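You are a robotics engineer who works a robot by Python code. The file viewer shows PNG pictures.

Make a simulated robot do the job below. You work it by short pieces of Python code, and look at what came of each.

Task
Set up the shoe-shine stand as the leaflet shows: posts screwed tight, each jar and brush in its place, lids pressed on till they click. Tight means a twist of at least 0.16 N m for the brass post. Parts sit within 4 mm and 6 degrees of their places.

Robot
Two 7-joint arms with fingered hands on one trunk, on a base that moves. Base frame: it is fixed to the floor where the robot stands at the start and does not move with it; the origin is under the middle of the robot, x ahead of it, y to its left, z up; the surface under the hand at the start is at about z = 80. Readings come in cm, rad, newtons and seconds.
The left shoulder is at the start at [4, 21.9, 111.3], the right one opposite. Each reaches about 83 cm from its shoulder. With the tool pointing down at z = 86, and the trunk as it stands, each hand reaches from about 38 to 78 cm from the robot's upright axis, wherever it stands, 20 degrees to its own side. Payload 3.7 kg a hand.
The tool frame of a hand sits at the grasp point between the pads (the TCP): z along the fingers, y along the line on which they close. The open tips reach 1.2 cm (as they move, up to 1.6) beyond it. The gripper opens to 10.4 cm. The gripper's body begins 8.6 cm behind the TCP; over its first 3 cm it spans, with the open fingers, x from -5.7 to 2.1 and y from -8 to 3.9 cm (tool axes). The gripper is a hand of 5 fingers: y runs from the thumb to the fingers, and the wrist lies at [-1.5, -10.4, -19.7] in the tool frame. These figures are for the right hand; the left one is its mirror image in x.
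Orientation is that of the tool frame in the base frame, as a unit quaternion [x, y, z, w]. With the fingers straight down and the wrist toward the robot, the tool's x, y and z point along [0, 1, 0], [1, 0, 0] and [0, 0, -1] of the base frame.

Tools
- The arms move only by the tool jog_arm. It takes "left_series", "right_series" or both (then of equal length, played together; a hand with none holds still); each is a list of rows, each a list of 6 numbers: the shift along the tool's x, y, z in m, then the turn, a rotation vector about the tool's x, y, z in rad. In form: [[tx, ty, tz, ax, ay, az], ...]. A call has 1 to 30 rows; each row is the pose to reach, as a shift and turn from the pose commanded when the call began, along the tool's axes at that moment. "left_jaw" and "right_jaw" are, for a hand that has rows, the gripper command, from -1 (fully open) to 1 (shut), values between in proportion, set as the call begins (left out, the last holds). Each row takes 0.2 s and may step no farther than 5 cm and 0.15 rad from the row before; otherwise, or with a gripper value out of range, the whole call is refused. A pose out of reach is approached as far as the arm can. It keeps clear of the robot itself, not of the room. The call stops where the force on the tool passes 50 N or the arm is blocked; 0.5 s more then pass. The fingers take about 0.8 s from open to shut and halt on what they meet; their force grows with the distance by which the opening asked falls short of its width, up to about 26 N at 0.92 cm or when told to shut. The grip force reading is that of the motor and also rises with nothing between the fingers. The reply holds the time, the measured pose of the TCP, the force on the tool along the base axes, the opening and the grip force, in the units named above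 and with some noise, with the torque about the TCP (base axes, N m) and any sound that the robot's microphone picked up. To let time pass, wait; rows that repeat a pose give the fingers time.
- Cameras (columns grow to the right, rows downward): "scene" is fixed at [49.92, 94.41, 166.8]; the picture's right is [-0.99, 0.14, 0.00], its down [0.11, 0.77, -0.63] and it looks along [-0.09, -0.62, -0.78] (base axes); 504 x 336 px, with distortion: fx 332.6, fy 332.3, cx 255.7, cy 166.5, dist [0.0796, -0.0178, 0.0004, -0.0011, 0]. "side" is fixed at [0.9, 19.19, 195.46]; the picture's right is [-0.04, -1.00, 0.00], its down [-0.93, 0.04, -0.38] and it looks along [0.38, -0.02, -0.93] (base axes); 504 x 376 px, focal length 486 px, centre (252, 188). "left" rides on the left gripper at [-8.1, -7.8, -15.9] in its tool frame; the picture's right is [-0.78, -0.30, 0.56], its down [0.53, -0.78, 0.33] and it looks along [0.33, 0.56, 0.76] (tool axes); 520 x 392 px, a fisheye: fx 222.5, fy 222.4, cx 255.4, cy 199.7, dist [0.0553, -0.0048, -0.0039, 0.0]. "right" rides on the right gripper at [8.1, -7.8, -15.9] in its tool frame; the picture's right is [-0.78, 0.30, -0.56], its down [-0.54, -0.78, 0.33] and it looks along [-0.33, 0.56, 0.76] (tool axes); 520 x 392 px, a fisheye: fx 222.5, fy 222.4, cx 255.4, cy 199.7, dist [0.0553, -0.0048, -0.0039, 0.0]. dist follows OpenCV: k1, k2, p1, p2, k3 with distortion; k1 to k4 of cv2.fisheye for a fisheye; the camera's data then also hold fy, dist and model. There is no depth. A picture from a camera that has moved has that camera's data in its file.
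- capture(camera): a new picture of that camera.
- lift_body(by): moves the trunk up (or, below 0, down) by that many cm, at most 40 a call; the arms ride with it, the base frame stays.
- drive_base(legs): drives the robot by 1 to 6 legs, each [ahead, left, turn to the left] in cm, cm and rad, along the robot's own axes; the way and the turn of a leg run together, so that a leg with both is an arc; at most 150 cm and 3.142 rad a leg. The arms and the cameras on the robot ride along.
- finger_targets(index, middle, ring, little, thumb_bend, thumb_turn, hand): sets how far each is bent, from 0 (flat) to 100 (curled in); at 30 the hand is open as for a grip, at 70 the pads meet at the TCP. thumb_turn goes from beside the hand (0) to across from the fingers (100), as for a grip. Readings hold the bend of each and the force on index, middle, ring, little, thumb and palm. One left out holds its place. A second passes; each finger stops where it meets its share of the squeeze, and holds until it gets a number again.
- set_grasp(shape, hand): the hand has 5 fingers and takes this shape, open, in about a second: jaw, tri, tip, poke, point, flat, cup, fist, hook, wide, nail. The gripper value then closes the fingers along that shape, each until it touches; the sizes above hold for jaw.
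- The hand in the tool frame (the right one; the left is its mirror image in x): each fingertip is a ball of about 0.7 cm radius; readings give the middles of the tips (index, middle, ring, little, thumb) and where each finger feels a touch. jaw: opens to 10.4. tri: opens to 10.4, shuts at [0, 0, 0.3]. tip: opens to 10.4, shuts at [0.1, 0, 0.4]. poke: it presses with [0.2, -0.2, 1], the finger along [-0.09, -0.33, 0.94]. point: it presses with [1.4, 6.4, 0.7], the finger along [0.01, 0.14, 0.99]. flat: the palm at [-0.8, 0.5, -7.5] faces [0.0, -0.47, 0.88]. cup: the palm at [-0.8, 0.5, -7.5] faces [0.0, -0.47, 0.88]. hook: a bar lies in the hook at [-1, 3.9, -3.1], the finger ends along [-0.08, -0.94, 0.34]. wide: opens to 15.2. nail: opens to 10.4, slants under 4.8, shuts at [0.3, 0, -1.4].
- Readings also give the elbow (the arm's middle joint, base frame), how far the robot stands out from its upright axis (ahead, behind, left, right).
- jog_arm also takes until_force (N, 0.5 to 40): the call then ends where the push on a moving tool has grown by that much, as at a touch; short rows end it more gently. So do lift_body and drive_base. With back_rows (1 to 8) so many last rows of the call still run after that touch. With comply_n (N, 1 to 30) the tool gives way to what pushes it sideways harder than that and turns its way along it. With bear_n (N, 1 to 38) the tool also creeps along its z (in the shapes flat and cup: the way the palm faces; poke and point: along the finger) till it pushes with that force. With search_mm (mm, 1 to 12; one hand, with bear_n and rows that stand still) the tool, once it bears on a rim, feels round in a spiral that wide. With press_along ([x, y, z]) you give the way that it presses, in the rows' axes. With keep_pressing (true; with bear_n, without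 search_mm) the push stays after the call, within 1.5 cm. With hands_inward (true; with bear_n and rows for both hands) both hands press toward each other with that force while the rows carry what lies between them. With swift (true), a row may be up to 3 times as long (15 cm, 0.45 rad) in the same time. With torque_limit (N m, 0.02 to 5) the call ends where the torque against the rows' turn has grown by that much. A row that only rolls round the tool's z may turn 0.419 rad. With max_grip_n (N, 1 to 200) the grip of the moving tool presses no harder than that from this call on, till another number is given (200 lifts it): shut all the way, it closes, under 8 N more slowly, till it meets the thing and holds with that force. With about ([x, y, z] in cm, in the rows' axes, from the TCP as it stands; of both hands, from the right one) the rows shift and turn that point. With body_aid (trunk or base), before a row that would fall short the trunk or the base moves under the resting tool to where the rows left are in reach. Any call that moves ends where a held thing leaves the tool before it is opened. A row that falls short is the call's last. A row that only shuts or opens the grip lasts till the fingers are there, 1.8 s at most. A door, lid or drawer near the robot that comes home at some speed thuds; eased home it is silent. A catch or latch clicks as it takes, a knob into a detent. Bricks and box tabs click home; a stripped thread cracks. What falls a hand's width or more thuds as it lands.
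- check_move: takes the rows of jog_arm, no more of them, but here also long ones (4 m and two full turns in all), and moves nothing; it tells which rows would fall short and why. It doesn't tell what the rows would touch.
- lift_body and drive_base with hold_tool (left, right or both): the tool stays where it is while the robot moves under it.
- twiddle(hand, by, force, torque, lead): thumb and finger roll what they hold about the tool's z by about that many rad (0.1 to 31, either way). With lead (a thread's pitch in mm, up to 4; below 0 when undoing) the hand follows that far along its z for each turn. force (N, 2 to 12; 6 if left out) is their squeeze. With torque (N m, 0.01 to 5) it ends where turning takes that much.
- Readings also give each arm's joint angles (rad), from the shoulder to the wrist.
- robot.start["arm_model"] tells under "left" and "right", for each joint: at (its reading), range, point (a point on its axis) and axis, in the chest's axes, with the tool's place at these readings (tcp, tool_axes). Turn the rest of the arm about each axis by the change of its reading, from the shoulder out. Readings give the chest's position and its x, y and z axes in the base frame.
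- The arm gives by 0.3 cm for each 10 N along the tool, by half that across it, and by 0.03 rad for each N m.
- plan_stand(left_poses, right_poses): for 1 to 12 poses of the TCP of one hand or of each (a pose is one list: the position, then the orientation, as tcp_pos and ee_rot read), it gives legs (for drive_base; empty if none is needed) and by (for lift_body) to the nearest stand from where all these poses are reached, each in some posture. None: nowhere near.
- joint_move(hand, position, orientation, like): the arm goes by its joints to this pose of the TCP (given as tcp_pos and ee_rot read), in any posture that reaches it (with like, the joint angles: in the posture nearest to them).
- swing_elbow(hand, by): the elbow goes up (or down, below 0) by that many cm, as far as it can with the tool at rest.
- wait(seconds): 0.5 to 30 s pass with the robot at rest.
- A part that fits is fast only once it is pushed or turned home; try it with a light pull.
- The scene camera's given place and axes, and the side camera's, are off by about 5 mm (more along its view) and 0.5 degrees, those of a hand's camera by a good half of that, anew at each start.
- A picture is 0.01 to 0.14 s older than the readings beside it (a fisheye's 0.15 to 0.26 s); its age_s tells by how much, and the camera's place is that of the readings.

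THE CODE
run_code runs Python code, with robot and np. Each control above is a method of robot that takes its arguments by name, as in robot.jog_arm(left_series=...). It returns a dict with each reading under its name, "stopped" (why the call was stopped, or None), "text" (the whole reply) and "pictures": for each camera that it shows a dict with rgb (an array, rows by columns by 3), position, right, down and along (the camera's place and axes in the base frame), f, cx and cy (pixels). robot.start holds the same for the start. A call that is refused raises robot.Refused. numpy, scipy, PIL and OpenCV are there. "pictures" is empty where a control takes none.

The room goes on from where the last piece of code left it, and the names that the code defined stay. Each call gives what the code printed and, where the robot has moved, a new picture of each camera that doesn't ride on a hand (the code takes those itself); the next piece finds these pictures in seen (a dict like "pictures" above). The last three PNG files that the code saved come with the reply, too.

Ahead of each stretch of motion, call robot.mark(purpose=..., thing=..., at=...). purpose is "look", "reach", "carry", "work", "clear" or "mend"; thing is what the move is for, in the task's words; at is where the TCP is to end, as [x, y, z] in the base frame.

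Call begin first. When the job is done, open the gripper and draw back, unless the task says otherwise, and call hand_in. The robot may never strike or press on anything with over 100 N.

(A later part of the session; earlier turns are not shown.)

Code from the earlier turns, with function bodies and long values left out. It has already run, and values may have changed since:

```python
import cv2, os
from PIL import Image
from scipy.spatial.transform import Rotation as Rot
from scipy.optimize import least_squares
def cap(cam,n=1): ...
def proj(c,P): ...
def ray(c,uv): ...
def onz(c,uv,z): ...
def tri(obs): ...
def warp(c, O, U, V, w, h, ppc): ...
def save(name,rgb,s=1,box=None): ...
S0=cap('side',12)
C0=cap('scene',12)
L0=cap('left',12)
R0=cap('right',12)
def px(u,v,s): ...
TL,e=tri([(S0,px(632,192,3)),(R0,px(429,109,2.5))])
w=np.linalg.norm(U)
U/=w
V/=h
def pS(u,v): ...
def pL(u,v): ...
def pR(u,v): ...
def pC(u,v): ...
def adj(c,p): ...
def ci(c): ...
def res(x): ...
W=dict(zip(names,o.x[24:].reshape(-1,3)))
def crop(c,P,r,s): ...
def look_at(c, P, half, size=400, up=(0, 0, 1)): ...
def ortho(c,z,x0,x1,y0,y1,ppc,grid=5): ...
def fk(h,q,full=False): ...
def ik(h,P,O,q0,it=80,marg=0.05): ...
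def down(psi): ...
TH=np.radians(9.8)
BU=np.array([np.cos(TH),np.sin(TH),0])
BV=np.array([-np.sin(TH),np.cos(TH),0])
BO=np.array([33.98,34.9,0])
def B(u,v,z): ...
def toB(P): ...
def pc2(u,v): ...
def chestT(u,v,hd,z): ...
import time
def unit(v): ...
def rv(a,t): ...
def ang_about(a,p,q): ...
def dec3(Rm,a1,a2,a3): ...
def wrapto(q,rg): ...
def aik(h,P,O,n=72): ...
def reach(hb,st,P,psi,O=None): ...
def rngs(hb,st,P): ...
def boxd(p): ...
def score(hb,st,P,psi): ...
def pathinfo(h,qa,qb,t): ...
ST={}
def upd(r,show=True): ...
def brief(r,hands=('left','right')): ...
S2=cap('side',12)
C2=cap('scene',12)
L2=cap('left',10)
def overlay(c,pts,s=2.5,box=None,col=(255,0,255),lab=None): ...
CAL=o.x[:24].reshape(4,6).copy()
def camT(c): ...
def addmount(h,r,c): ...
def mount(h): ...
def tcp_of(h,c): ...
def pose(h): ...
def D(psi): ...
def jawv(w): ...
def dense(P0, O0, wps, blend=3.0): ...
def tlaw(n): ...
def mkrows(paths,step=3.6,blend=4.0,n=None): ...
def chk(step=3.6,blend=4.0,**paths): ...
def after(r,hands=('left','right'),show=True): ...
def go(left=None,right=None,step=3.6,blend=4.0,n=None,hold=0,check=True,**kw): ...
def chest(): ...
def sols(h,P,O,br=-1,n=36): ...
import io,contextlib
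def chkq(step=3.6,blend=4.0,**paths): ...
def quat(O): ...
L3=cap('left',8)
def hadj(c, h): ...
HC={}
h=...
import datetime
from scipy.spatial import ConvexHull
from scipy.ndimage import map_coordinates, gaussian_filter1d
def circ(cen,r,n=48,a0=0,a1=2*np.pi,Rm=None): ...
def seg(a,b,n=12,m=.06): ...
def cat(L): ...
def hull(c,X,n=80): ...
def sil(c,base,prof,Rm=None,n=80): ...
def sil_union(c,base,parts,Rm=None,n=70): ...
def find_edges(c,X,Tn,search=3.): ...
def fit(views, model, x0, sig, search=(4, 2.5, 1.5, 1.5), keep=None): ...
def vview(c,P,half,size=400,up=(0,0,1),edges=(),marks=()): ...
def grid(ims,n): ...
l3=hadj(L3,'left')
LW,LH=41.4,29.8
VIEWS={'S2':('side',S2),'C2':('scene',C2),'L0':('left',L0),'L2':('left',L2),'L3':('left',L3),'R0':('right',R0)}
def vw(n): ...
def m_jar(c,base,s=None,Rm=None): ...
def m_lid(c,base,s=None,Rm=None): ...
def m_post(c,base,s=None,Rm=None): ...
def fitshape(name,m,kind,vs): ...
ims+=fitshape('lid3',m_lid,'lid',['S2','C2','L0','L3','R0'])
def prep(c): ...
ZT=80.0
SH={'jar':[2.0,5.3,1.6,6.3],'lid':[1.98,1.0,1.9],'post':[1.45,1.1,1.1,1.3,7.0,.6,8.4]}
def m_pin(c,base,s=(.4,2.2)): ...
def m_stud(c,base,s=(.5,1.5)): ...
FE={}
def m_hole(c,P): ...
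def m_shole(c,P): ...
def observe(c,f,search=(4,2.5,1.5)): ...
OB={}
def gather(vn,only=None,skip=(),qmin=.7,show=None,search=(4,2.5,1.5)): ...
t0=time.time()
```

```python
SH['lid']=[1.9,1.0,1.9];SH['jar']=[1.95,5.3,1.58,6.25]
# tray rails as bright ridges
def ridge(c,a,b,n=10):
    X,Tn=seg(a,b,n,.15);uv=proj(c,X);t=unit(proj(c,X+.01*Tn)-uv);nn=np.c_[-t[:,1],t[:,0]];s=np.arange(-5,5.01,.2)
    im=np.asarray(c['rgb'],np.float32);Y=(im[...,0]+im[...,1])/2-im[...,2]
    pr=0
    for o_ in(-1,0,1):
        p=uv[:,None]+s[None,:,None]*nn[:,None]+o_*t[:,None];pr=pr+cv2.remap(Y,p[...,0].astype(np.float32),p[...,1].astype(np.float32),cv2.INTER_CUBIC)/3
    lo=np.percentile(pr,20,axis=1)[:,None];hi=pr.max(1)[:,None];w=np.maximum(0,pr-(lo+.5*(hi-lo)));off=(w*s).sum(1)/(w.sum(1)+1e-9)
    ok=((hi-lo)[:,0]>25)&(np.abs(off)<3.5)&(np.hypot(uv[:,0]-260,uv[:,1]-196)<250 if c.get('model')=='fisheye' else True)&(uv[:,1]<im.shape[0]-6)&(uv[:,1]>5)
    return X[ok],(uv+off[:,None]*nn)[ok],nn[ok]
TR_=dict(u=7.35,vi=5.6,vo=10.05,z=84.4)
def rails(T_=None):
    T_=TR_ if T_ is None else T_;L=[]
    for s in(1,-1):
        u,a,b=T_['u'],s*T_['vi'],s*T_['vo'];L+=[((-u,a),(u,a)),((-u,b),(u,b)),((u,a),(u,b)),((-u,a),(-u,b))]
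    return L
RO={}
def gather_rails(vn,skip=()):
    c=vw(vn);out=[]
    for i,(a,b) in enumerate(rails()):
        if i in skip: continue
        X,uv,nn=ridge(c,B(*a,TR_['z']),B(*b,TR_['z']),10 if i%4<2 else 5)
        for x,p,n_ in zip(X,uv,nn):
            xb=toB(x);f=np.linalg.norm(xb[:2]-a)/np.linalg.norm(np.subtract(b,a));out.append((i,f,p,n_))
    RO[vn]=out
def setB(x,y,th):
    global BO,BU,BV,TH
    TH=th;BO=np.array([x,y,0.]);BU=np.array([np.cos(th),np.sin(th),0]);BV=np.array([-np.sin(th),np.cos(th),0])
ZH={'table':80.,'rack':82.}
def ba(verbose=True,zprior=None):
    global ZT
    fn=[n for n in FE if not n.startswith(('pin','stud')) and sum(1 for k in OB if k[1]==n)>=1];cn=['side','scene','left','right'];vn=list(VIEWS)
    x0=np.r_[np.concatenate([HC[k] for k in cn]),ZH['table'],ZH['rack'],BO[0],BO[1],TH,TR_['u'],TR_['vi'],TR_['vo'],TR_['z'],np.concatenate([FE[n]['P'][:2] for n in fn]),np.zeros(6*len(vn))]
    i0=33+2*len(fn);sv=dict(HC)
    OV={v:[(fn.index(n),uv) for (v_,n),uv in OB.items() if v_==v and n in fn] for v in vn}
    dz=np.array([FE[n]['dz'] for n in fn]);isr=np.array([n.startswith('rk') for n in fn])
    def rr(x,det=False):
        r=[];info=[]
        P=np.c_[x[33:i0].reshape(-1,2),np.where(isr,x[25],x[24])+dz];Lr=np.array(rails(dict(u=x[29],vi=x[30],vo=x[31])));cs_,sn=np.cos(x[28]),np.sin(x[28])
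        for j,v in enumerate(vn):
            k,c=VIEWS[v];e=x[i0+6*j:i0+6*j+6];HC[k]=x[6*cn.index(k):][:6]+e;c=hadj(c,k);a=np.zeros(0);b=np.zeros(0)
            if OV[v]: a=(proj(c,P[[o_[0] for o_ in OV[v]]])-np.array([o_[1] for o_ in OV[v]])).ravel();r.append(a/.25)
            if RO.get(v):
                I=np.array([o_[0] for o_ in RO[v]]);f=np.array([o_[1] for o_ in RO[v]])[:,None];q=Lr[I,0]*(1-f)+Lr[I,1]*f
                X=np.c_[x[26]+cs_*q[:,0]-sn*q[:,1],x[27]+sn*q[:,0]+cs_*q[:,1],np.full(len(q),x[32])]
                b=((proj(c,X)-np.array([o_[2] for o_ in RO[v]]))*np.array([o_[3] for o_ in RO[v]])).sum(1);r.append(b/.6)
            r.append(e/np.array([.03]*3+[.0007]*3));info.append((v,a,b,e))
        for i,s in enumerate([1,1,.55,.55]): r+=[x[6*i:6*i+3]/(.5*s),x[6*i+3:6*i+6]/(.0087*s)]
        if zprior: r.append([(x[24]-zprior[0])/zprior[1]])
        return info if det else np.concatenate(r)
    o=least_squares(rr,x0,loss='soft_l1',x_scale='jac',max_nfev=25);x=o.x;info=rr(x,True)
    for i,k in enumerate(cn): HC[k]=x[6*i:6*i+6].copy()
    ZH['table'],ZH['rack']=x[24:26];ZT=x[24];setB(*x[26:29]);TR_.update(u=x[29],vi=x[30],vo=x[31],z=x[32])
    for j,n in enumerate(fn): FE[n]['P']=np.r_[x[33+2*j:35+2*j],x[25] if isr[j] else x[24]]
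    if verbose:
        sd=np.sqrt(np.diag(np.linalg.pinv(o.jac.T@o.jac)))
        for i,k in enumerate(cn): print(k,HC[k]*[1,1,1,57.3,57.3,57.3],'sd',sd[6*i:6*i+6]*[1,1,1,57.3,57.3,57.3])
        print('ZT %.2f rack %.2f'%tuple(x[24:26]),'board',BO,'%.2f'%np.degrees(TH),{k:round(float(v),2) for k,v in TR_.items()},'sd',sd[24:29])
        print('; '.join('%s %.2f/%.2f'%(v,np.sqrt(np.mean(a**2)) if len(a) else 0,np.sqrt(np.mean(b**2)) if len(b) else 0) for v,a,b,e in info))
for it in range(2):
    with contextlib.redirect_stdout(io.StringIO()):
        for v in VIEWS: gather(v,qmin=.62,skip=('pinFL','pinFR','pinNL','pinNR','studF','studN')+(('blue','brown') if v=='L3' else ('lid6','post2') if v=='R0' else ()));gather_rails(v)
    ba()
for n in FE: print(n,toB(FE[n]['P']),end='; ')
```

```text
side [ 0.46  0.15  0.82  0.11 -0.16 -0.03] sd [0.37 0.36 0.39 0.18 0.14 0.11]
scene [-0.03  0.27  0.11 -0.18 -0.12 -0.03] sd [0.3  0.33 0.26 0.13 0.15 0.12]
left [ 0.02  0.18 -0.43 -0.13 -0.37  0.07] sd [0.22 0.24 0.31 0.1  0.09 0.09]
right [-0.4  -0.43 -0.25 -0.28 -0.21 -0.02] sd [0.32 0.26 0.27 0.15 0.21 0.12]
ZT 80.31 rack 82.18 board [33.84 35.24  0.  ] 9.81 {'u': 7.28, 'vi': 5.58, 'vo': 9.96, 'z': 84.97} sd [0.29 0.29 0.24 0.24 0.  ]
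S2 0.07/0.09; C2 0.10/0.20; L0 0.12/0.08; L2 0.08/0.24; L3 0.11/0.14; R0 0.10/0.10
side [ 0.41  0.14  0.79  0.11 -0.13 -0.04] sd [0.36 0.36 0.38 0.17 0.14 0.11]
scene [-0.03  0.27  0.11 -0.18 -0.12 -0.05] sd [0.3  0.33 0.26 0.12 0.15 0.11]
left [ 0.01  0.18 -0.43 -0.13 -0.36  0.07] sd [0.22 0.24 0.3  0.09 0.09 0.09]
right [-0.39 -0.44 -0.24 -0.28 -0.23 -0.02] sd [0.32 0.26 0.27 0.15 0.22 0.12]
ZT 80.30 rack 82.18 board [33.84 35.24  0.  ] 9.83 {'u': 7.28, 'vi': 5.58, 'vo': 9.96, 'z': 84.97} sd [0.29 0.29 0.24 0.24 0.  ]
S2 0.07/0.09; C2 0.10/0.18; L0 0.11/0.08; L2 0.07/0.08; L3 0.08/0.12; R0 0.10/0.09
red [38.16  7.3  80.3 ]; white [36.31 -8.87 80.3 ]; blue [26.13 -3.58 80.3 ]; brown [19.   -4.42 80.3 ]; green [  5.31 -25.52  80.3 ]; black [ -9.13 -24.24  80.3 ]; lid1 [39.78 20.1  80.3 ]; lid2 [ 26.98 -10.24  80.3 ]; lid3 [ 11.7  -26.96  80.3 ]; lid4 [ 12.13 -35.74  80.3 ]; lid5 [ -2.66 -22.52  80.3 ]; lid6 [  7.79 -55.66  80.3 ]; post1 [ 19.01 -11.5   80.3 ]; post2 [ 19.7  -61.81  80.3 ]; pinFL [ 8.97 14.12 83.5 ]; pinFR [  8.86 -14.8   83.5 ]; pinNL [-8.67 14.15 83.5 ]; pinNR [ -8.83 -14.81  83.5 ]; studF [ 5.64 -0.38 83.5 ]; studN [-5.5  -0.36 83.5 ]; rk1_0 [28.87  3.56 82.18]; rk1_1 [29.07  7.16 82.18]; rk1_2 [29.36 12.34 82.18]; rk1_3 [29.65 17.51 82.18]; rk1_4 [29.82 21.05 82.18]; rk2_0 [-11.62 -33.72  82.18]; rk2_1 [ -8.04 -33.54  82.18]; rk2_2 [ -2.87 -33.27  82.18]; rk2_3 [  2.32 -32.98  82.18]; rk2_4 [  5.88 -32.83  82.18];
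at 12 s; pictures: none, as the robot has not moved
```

```python
def sph(c,P,r,n=40):
    a=unit(P-np.asarray(c['position']));e1=unit(np.cross(a,[.3,.5,.1]));e2=np.cross(a,e1);return circ(P,r,n,Rm=np.stack([e1,e2,a],1))
ims=[]
for vn,h,tips in(('L3','left',ST['left_fingertips']),('R0','right',robot.start['right_fingertips'])):
    c=vw(vn);P,O=tcp_of(h,VIEWS[vn][1])
    for i in(0,4):
        X=P+O@tips[i];ims.append(vview(c,X,2.5,600,up=-O[:,2],edges=[sph(c,X,.7)]))
save('a.png',grid(ims,2))
save('b.png',warp(vw('L3'),TL,U,V,30,LH,45))
```

```text
at 12 s; pictures: a.png, b.png
```

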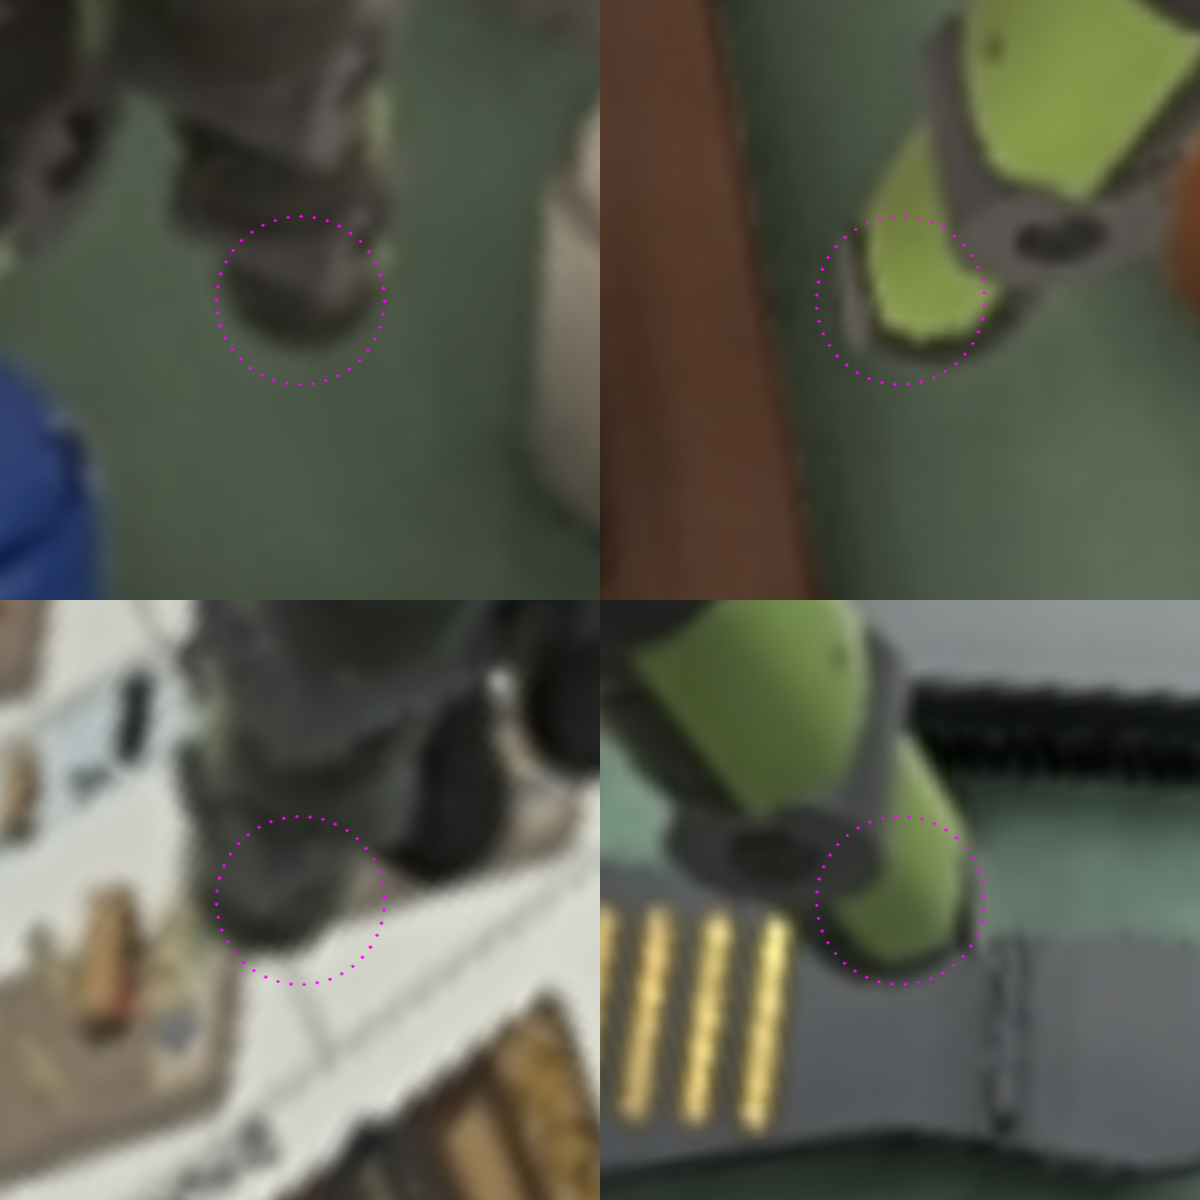

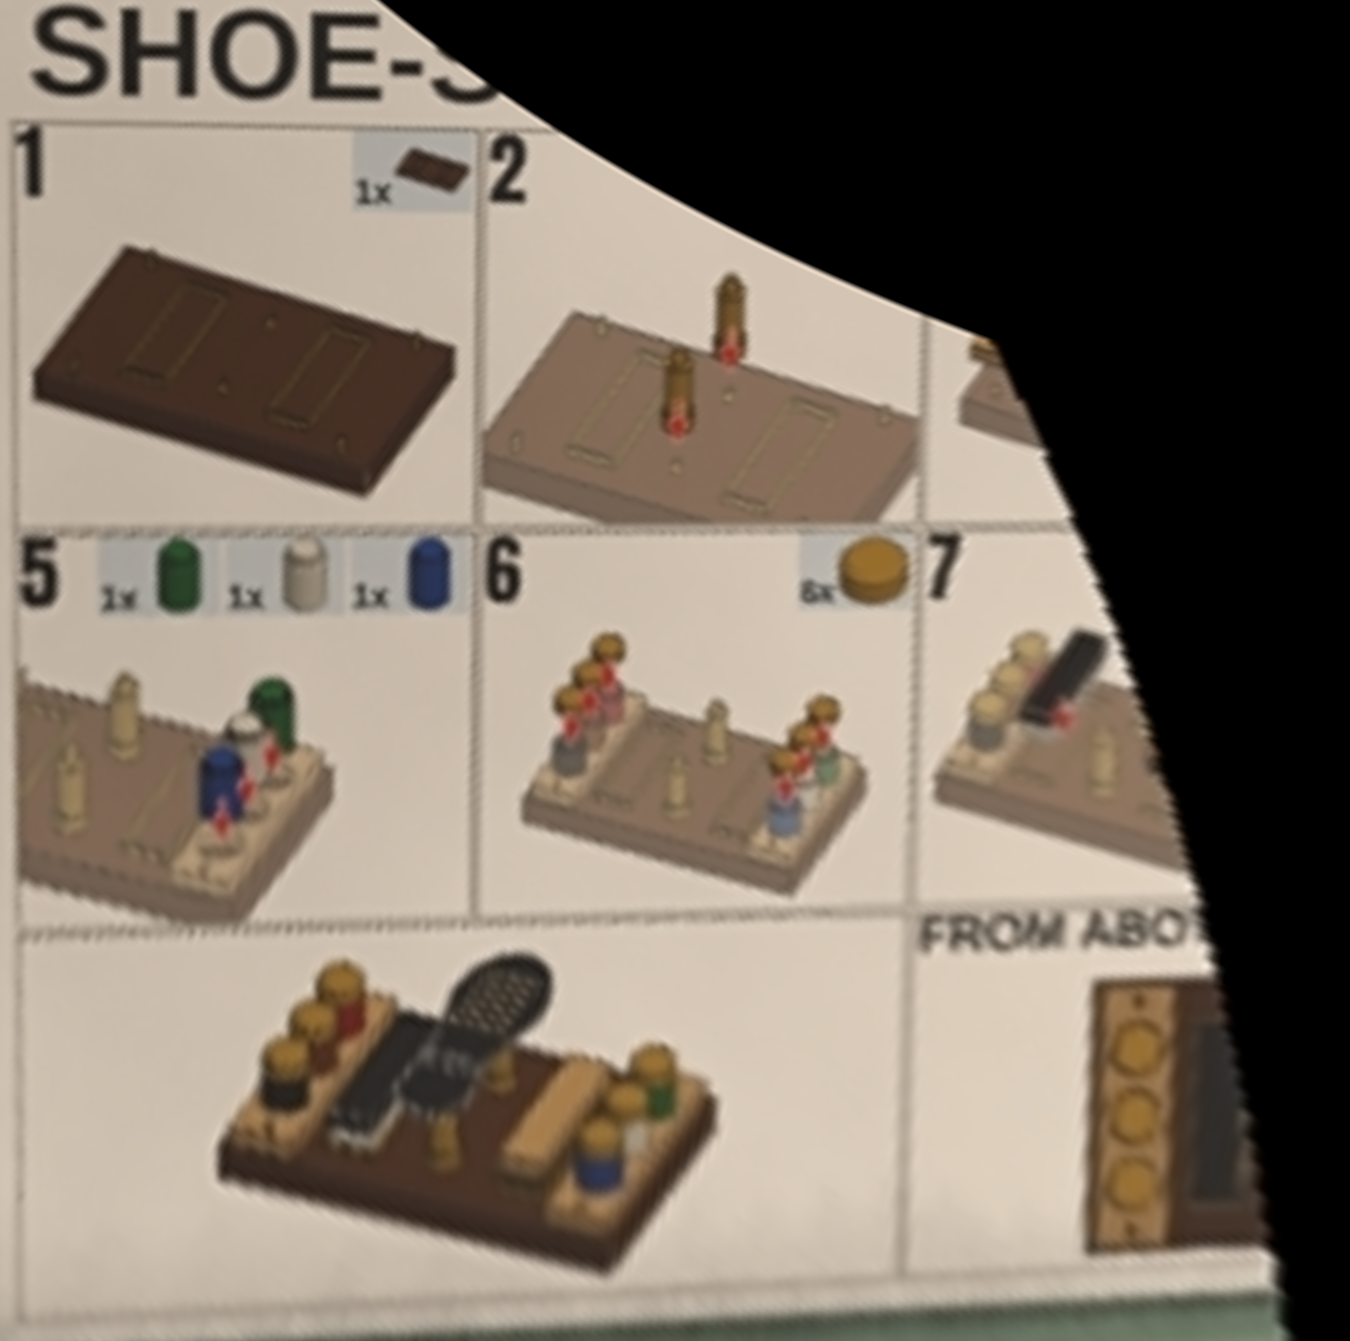

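```python
def D(psi): return down(psi+np.degrees(TH))
def at_obj(P,O,off): return np.asarray(P,float)-O@np.asarray(off,float)   # TCP such that P sits at 'off' in the tool frame
O1=D(5);g1=at_obj(FE['post1']['P']+[0,0,5.5],O1,[-0.1,0,0])
p2=toB(FE['post2']['P']);pre2=B(p2[0]-1.5,p2[1]-.3,95)
robot.mark(purpose='reach',thing='brass posts',at=g1.tolist())
r=robot.set_grasp(shape='tip',hand='right');upd(r,False);print(r['right_fingertips'])
r=go(left=[(g1+[0,0,6.5],O1),(g1,O1)],right=[(B(p2[0]-6,p2[1]+4,104),D(-25)),(pre2,D(-30))],left_jaw=jawv(4.6),right_jaw=jawv(4.6))
print(r['left_fingertips'],pose('left')[0]-g1)
def snap(name,cam,n=6):
    VIEWS[name]=(cam,prep(cap(cam,n)));return vw(name)
SK=('pinFL','pinFR','pinNL','pinNR','studF','studN')
snap('L4','left');snap('R4','right')
gather('L4',skip=SK,qmin=.66,show='c.png');gather('R4',skip=SK,qmin=.66,show='d.png')
save('a.png',VIEWS['L4'][1]['rgb'],2.5);save('b.png',VIEWS['R4'][1]['rgb'],2.5)
save('c.png',np.vstack([np.asarray(Image.open('c.png')),np.asarray(Image.open('d.png'))]));os.remove('d.png')
```

```text
[[0.07, 5.75, 0.29], [-0.94, -0.34, -4.58], [-2.48, -0.71, -5.14], [-3.55, -0.91, -5.52], [0.04, -5.82, 0.19]]
 + left joints allow a turn about the tool's z of [2.793, -1.745]
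 + right joints allow a turn about the tool's z of [1.396, -0.349]
left tcp [54.51 27.33 85.78] B [ 19.02 -11.32  85.78] psi 5.3 z [-0.  0. -1.] F [0.6, 0.3, -1.2] T [0.01, -0.03, 0.03] gap 4.48 ff [0.0, 0.0, 0.1, 0.0, 0.1, 0.0] q [ 1.69  0.33 -1.9   1.67  0.99 -1.33  1.75]
right tcp [ 62.29 -22.59  95.03] B [ 18.16 -61.84  95.03] psi -29.8 z [-0. -0. -1.] F [-1.1, 0.1, 0.0] T [0.01, -0.02, -0.03] gap 4.67 ff [0.0, 0.0, 0.0, 0.0, 0.0, 0.1] q [ 1.6   1.   -1.49  1.24 -1.97  1.15 -2.49]
[[0.01, 2.97, 0.45], [0.9, -0.37, -4.72], [2.52, -0.65, -5.44], [3.71, -0.77, -6.24], [-0.02, -3.07, 0.21]] [-0.12  0.11  0.12]
L4 
R4  post2(1.9,0.5)
at 17 s; pictures: scene, side, a.png, b.png, c.png
```

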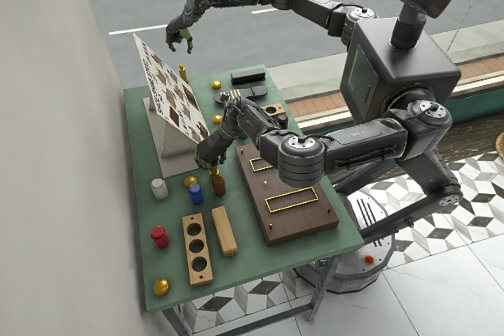

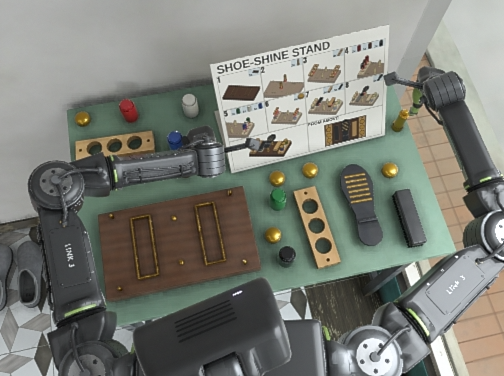

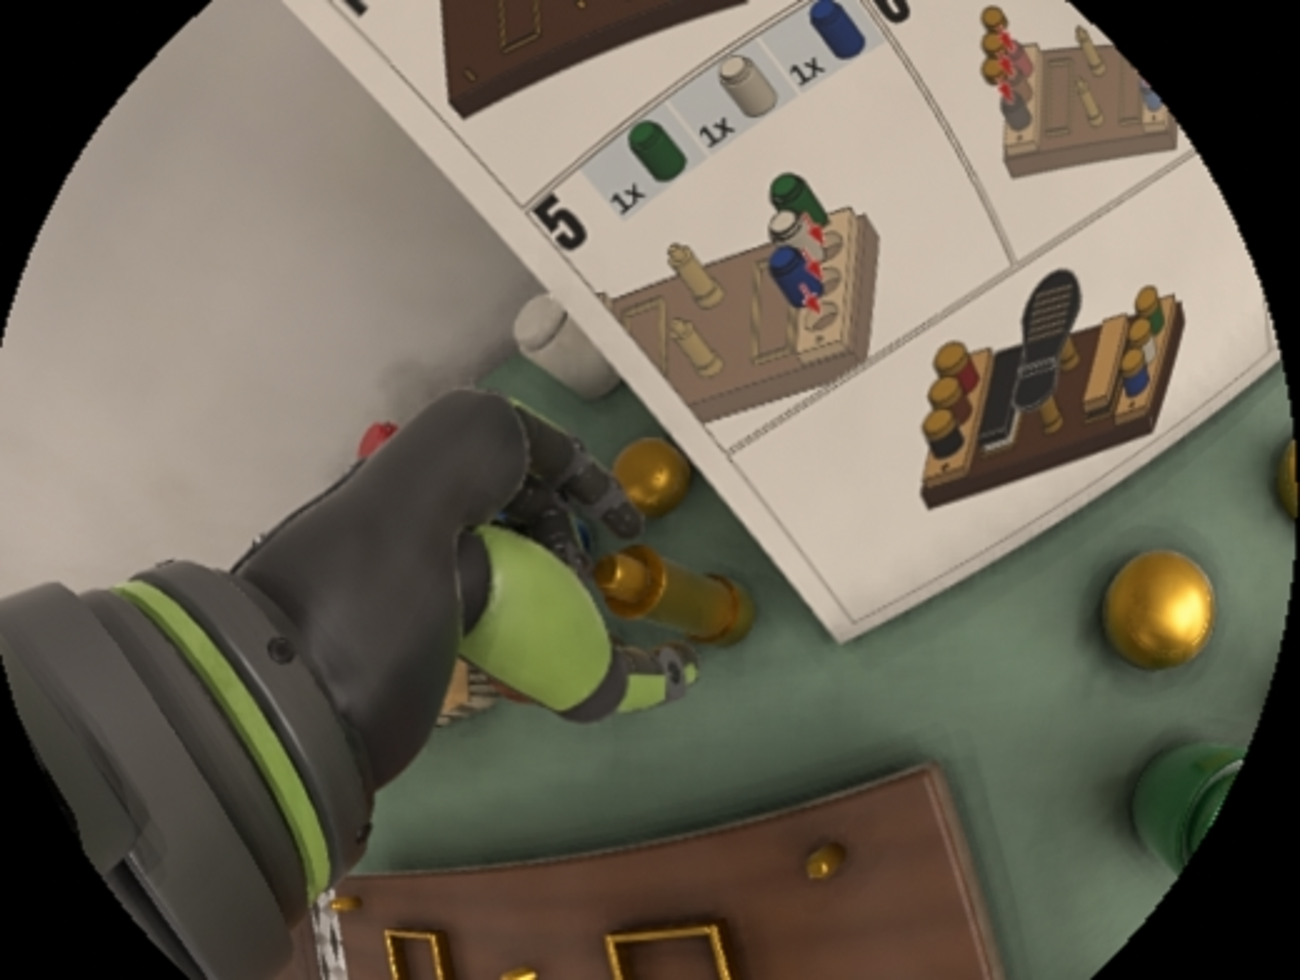

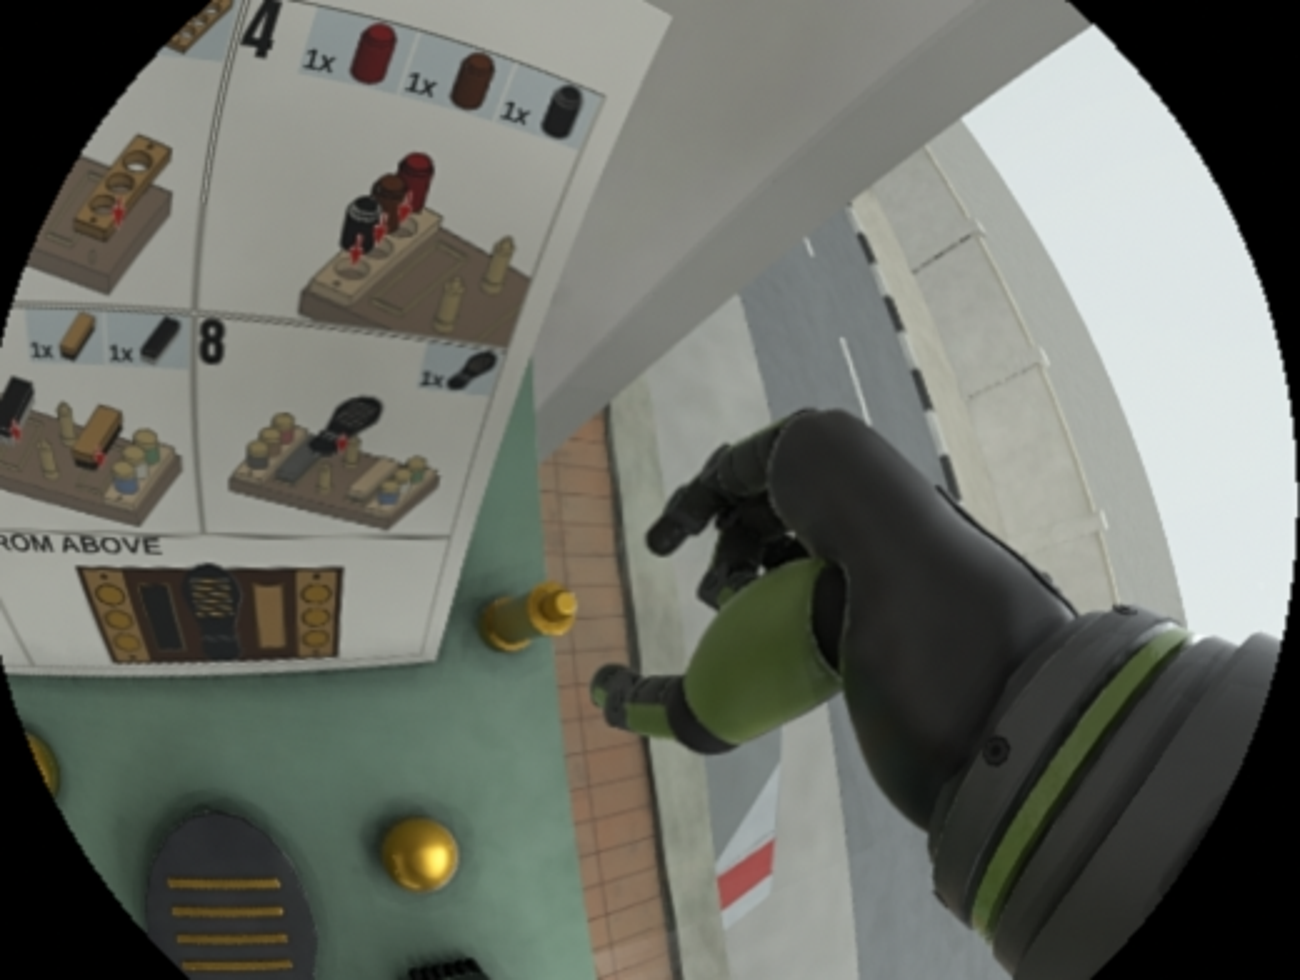

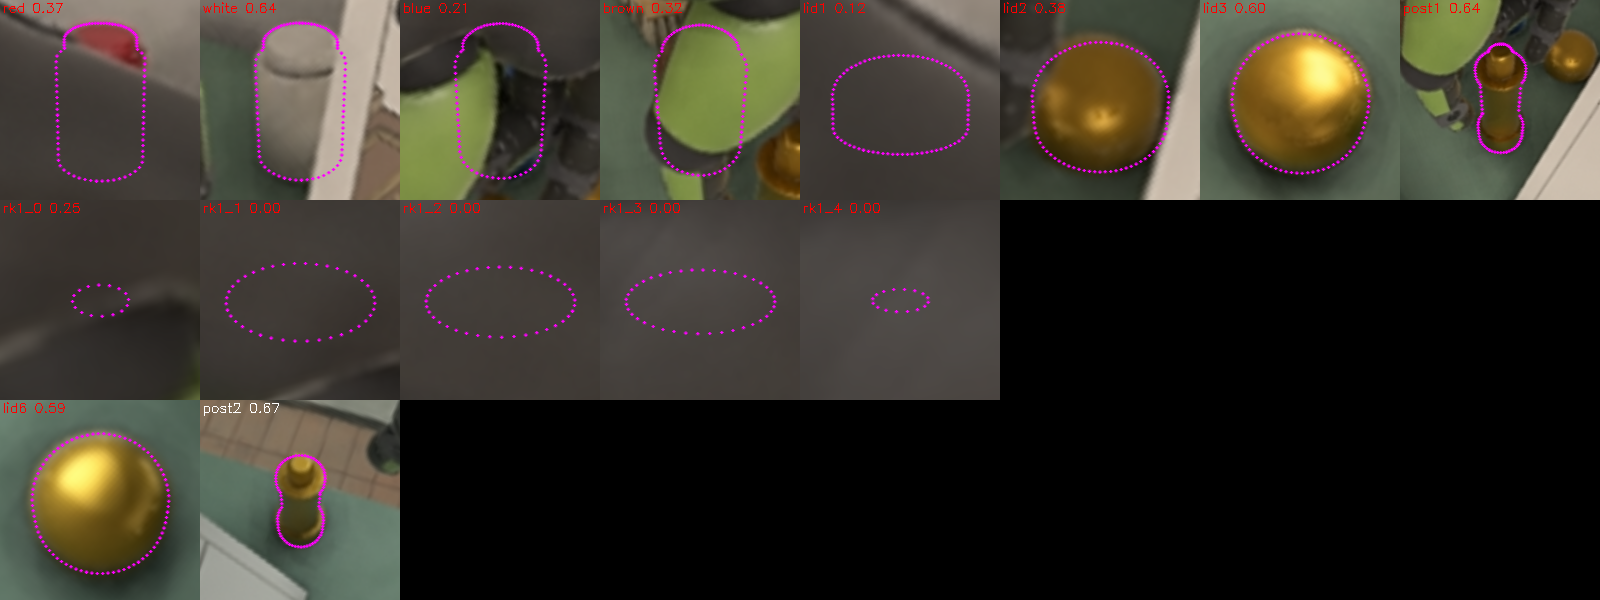

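```python
def fitshape2(items,m,kind,sig=.2):
    # shared shape, a free xy per (view,object)
    s=np.array(SH[kind]);n=len(items);cs_=[dict(vw(v),idx=i) for i,(v,f) in enumerate(items)]
    x0=np.r_[s,np.concatenate([FE[f]['P'][:2] for v,f in items])];k=len(s)
    mod=lambda c,x:m(c,np.r_[x[k+2*c['idx']:k+2*c['idx']+2],ZT],x[:k])
    x,q=fit(cs_,mod,x0,[sig]*k+[.5]*(2*n),search=(3,2,1.5,1.5));print(kind,x[:k],q,(x-x0)[k:]);SH[kind]=list(x[:k])
    return [vview(c,FE[f]['P']+[0,0,FE[f]['dz']],max(2.8,FE[f]['dz']*1.3),400,edges=[mod(c,x)]) for c,(v,f) in zip(cs_,items)]
ims=fitshape2([('L4','post1'),('L3','post1'),('R4','post2'),('L2','post1')],m_post,'post')
ims+=fitshape2([('L4','lid3'),('L3','lid3'),('R4','lid6'),('L2','lid1')],m_lid,'lid',.4)
ims+=fitshape2([('L3','white'),('L3','green'),('L2','red'),('L2','white')],m_jar,'jar')
save('a.png',grid(ims,4))
def regather(vs,qmin=.62):
    with contextlib.redirect_stdout(io.StringIO()):
        for v in vs:
            only=[k[1] for k in OB if k[0]==v]
            if only: gather(v,only=only,qmin=.5)
gather('L4',only=['post1','lid3'],qmin=.5);gather('R4',only=['post2','lid6'],qmin=.5);gather_rails('L4')
regather(VIEWS);ba()
P,O=pose('left');print('post1 in tool',O.T@(FE['post1']['P']-P))
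```

```text
post [1.48 1.47 1.06 1.26 6.89 0.6  8.38] 0.8919667590027701 [-0.01  0.08  0.05  0.05  0.   -0.32  0.1  -0.03]
lid [1.92 0.34 2.25] 0.834375 [ 0.04 -0.06  0.09 -0.06 -0.18 -0.39  0.15 -0.01]
jar [1.96 5.34 1.56 6.24] 0.9186746987951807 [ 0.01  0.06  0.02  0.02  0.14 -0.05  0.18 -0.14]
L4  lid3(0.5,-0.6) post1(-0.7,0.3)
R4  lid6(3.0,1.4) post2(2.2,0.3)
side [ 0.22  0.31  0.5   0.07 -0.04  0.05] sd [0.3  0.37 0.35 0.17 0.12 0.09]
scene [ 0.16  0.36  0.09 -0.12 -0.08  0.06] sd [0.27 0.31 0.27 0.12 0.14 0.1 ]
left [ 0.02  0.43 -0.58 -0.03 -0.34  0.12] sd [0.19 0.19 0.3  0.09 0.08 0.07]
right [-0.51 -0.23 -0.5  -0.31 -0.15  0.04] sd [0.29 0.19 0.27 0.13 0.2  0.11]
ZT 80.40 rack 82.23 board [33.57 35.28  0.  ] 9.73 {'u': 7.29, 'vi': 5.58, 'vo': 9.97, 'z': 85.0} sd [0.33 0.33 0.18 0.17 0.  ]
S2 0.09/0.11; C2 0.12/0.19; L0 0.14/0.08; L2 0.10/0.08; L3 0.14/0.13; R0 0.12/0.10; L4 0.05/0.50; R4 0.05/0.00
post1 in tool [-0.17 -0.17  5.52]
at 17 s; pictures: a.png
```

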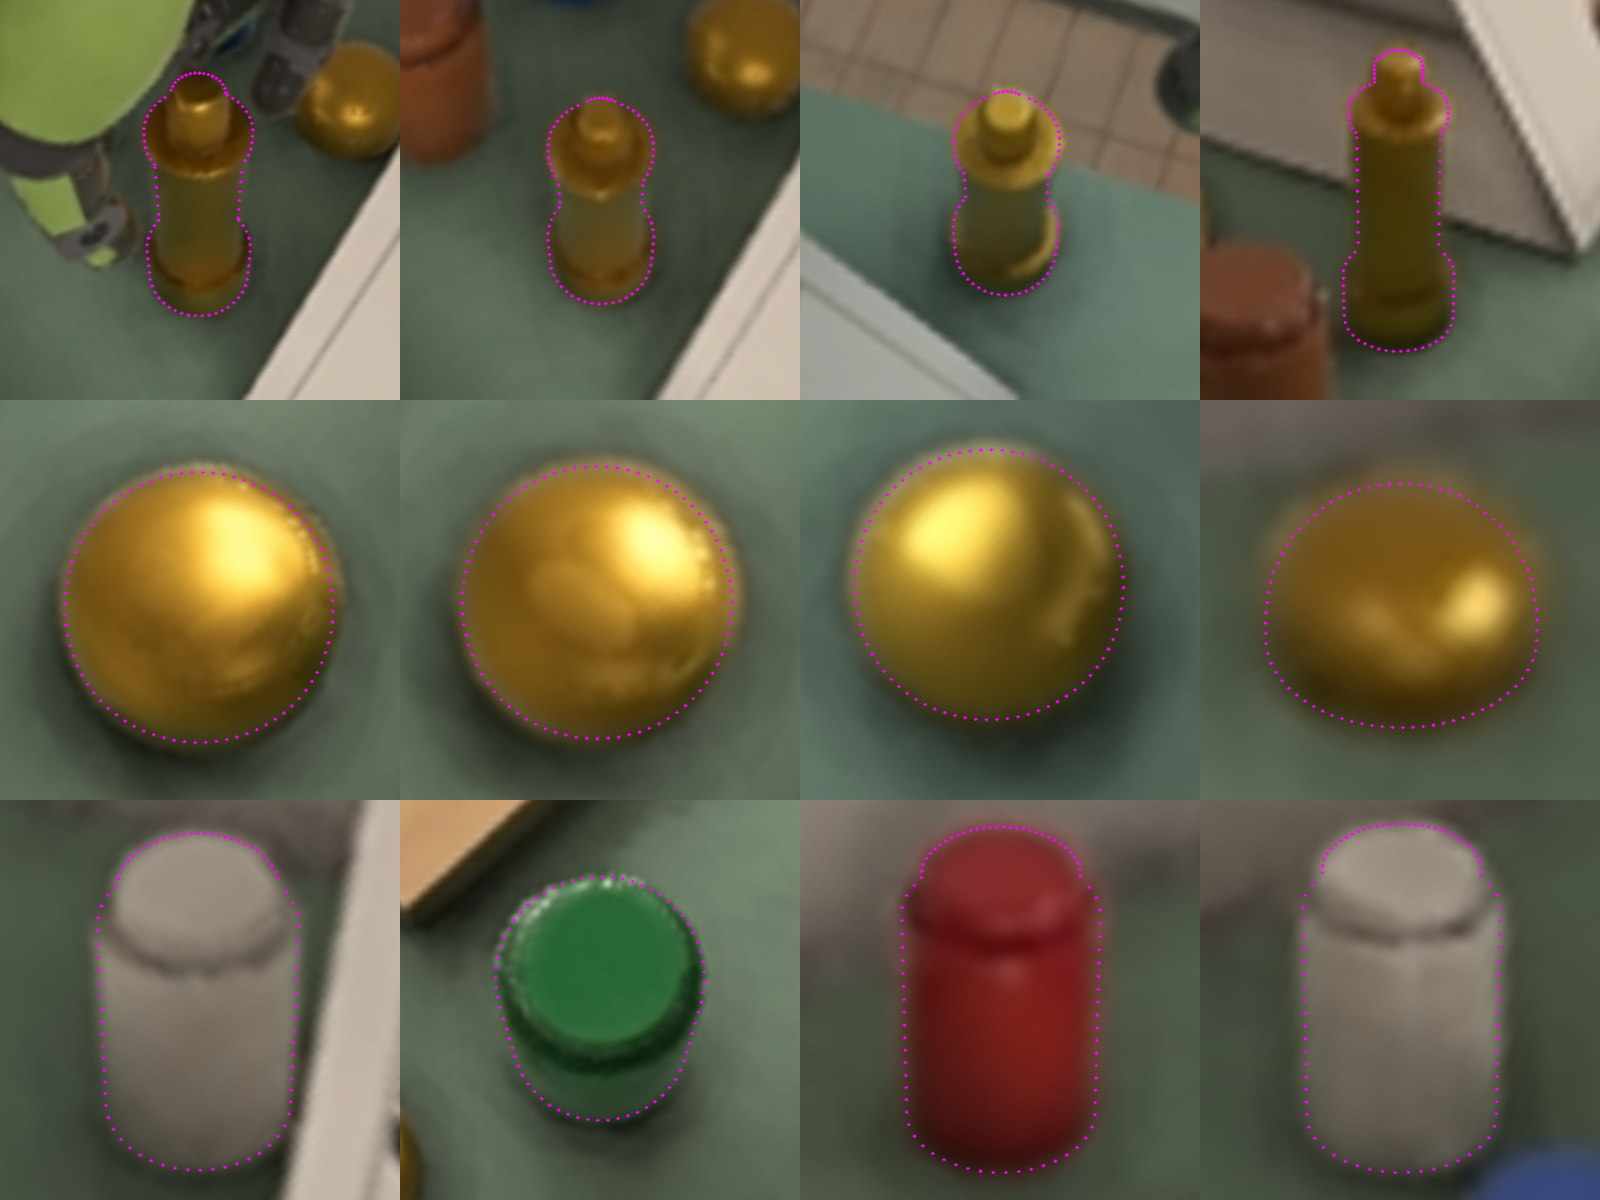

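```python
def grip(h,w=None,n=None,rows=1):
    kw={h+'_series':[[0]*6]*rows,h+'_jaw':1. if w is None else jawv(w)}
    if n: kw['max_grip_n']=n
    r=robot.jog_arm(**kw);after(r,(h,));print(' tips',r[h+'_fingertips'],'grip',r[h+'_grip_force']);return r
robot.mark(purpose='reach',thing='brass post (left one)',at=g1.tolist())
r=grip('left',n=18)
def held(h,m,x0,sig=(.4,.4,.3,.08,.08),c=None,keep=None,search=(4,2.5,1.5,1.5)):
    # pose of a round thing in the hand: base point in tool frame + tilt about tool x,y
    raw=prep(cap(h,5)) if c is None else c;cc=hadj(raw,h);P,O=tcp_of(h,raw)
    def fr(x): return P+O@x[:3],O@Rot.from_rotvec([x[3],x[4],0]).as_matrix()@np.diag([1,-1,-1.])
    mod=lambda c,x:m(c,fr(x)[0],None,fr(x)[1])
    x,q=fit([cc],mod,x0,sig,search,keep=keep);print('held',x[:3],'tilt deg',np.degrees(x[3:]),'q %.2f'%q)
    return x,cc,mod(cc,x),fr(x)
x,cc,E,fr=held('left',m_post,[-.1,0,5.5,0,0],sig=(.4,.4,.05,.08,.08))
save('a.png',vview(cc,fr[0]+[0,0,4],7,900,edges=[E]))
```

```text
+ left_mean force [0.02, 0.41, 0.06]
 + left_touch [[-0.09, 1.03, 0.3], None, None, None, [-0.07, -1.53, 0.21]]
 + right_mean force [0.04, 0.01, 0.05]
 + left joints allow a turn about the tool's z of [2.793, -1.745]
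left tcp [54.51 27.35 85.74] B [ 19.29 -11.36  85.74] psi 5.3 z [-0.  0. -1.] F [-0.2, -0.2, 0.2] T [-0.02, 0.02, -0.02] gap 1.96 ff [14.6, 0.0, 0.0, 0.0, 14.0, 0.0] q [ 1.69  0.33 -1.9   1.67  0.99 -1.33  1.75]
 tips [[0.06, 1.37, 0.37], [0.92, -0.37, -5.18], [2.49, -0.66, -5.94], [3.63, -0.83, -6.68], [-0.02, -2.01, 0.24]] grip 16.3
held [-0.24 -0.18  5.5 ] tilt deg [-0.73 -0.02] q 0.80
at 19 s; pictures: scene, side, a.png
```

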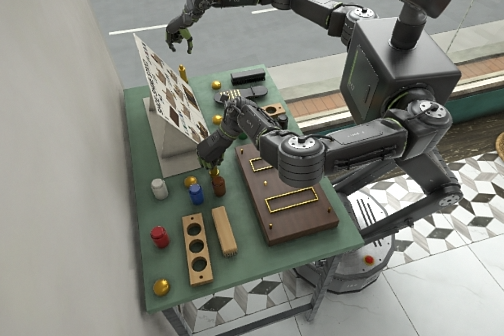

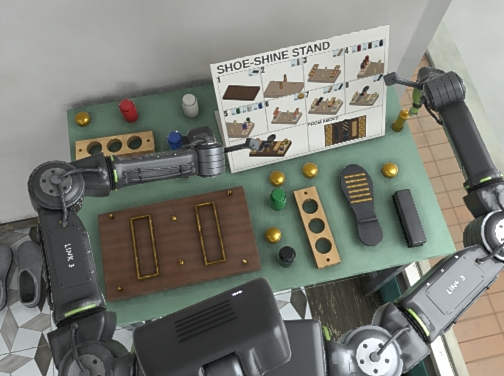

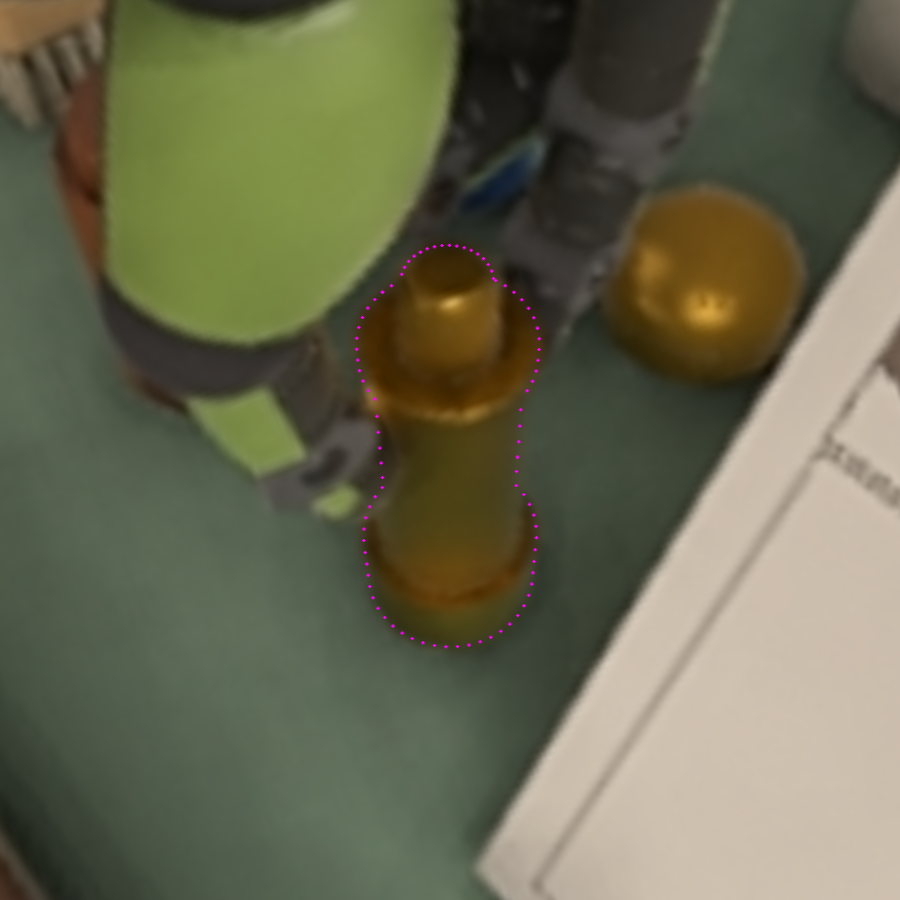

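```python
FE['post1']['gone']=True
hp1=np.array([-.24,-.25,5.5])
O1=D(-45);hov=at_obj(B(5.55,0,86.8),O1,hp1)
O2=D(-30);g2=at_obj(FE['post2']['P']+[0,0,5.5],O2,[0.05,-.1,0])
P,O=pose('left')
robot.mark(purpose='carry',thing='brass post (left one) to the far stud',at=hov.tolist())
r=go(left=[(P+[0,0,8.2],O),(hov+[0,0,1.7],O1),(hov,O1)],right=[(g2+[0,0,6],O2),(g2,O2)],step=2.8,blend=3)
snap('L5','left');snap('R5','right')
x,cc,E,fr=held('left',m_post,np.r_[hp1,0,0],sig=(.4,.4,.1,.08,.08),c=VIEWS['L5'][1])
gather('L5',skip=SK,qmin=.7,show='c.png');gather('R5',skip=SK,qmin=.7);gather_rails('L5')
save('a.png',VIEWS['L5'][1]['rgb'],2.5)
save('b.png',np.hstack([vview(cc,fr[0]+[0,0,2],7,800,edges=[E],marks=[B(5.55,0,84.5)]),vview(vw('R5'),FE['post2']['P']+[0,0,4],7,800,edges=[m_post(vw('R5'),FE['post2']['P'])])]))
```

```text
+ left_touch [[-0.15, 0.94, 0.36], None, None, None, [-0.21, -1.47, 0.28]]
 + right_touch [None, [-0.6, 0.2, -2.48], None, None, None]
 + left joints allow a turn about the tool's z of [3.665, -2.094]
 + right joints allow a turn about the tool's z of [1.222, -0.349]
left tcp [39.44 36.19 91.98] B [ 5.93 -0.1  91.98] psi -45.1 z [ 0.   -0.01 -1.  ] F [0.3, -0.4, -3.0] T [-0.01, 0.0, -0.03] gap 1.83 ff [16.5, 0.0, 0.0, 0.0, 15.8, 0.0] q [ 1.85  1.05 -1.87  2.34  1.16 -0.94  0.83]
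right tcp [ 63.66 -22.58  85.98] B [ 19.87 -62.11  85.98] psi -29.9 z [-0. -0. -1.] F [0.4, -2.0, 3.1] T [0.0, 0.0, 0.03] gap 4.67 ff [0.0, 4.1, 0.0, 0.0, 0.1, 0.1] q [ 1.43  0.94 -1.52  1.14 -2.02  0.95 -2.44]
held [-0.06 -0.18  5.49] tilt deg [-0.27  2.33] q 0.76
L5  green(-0.5,-0.4) black(-1.4,-0.5) lid2(1.5,-0.8) lid3(0.0,-0.1) lid4(-0.3,0.3) lid5(-0.4,-0.8) lid6(-1.6,-0.2) rk2_0(-1.3,-0.8) rk2_1(-1.2,-0.8) rk2_2(-1.0,-0.6) rk2_3(-0.8,-0.6) rk2_4(-0.7,-0.4)
R5
at 23 s; pictures: scene, side, c.png, a.png, b.png
```

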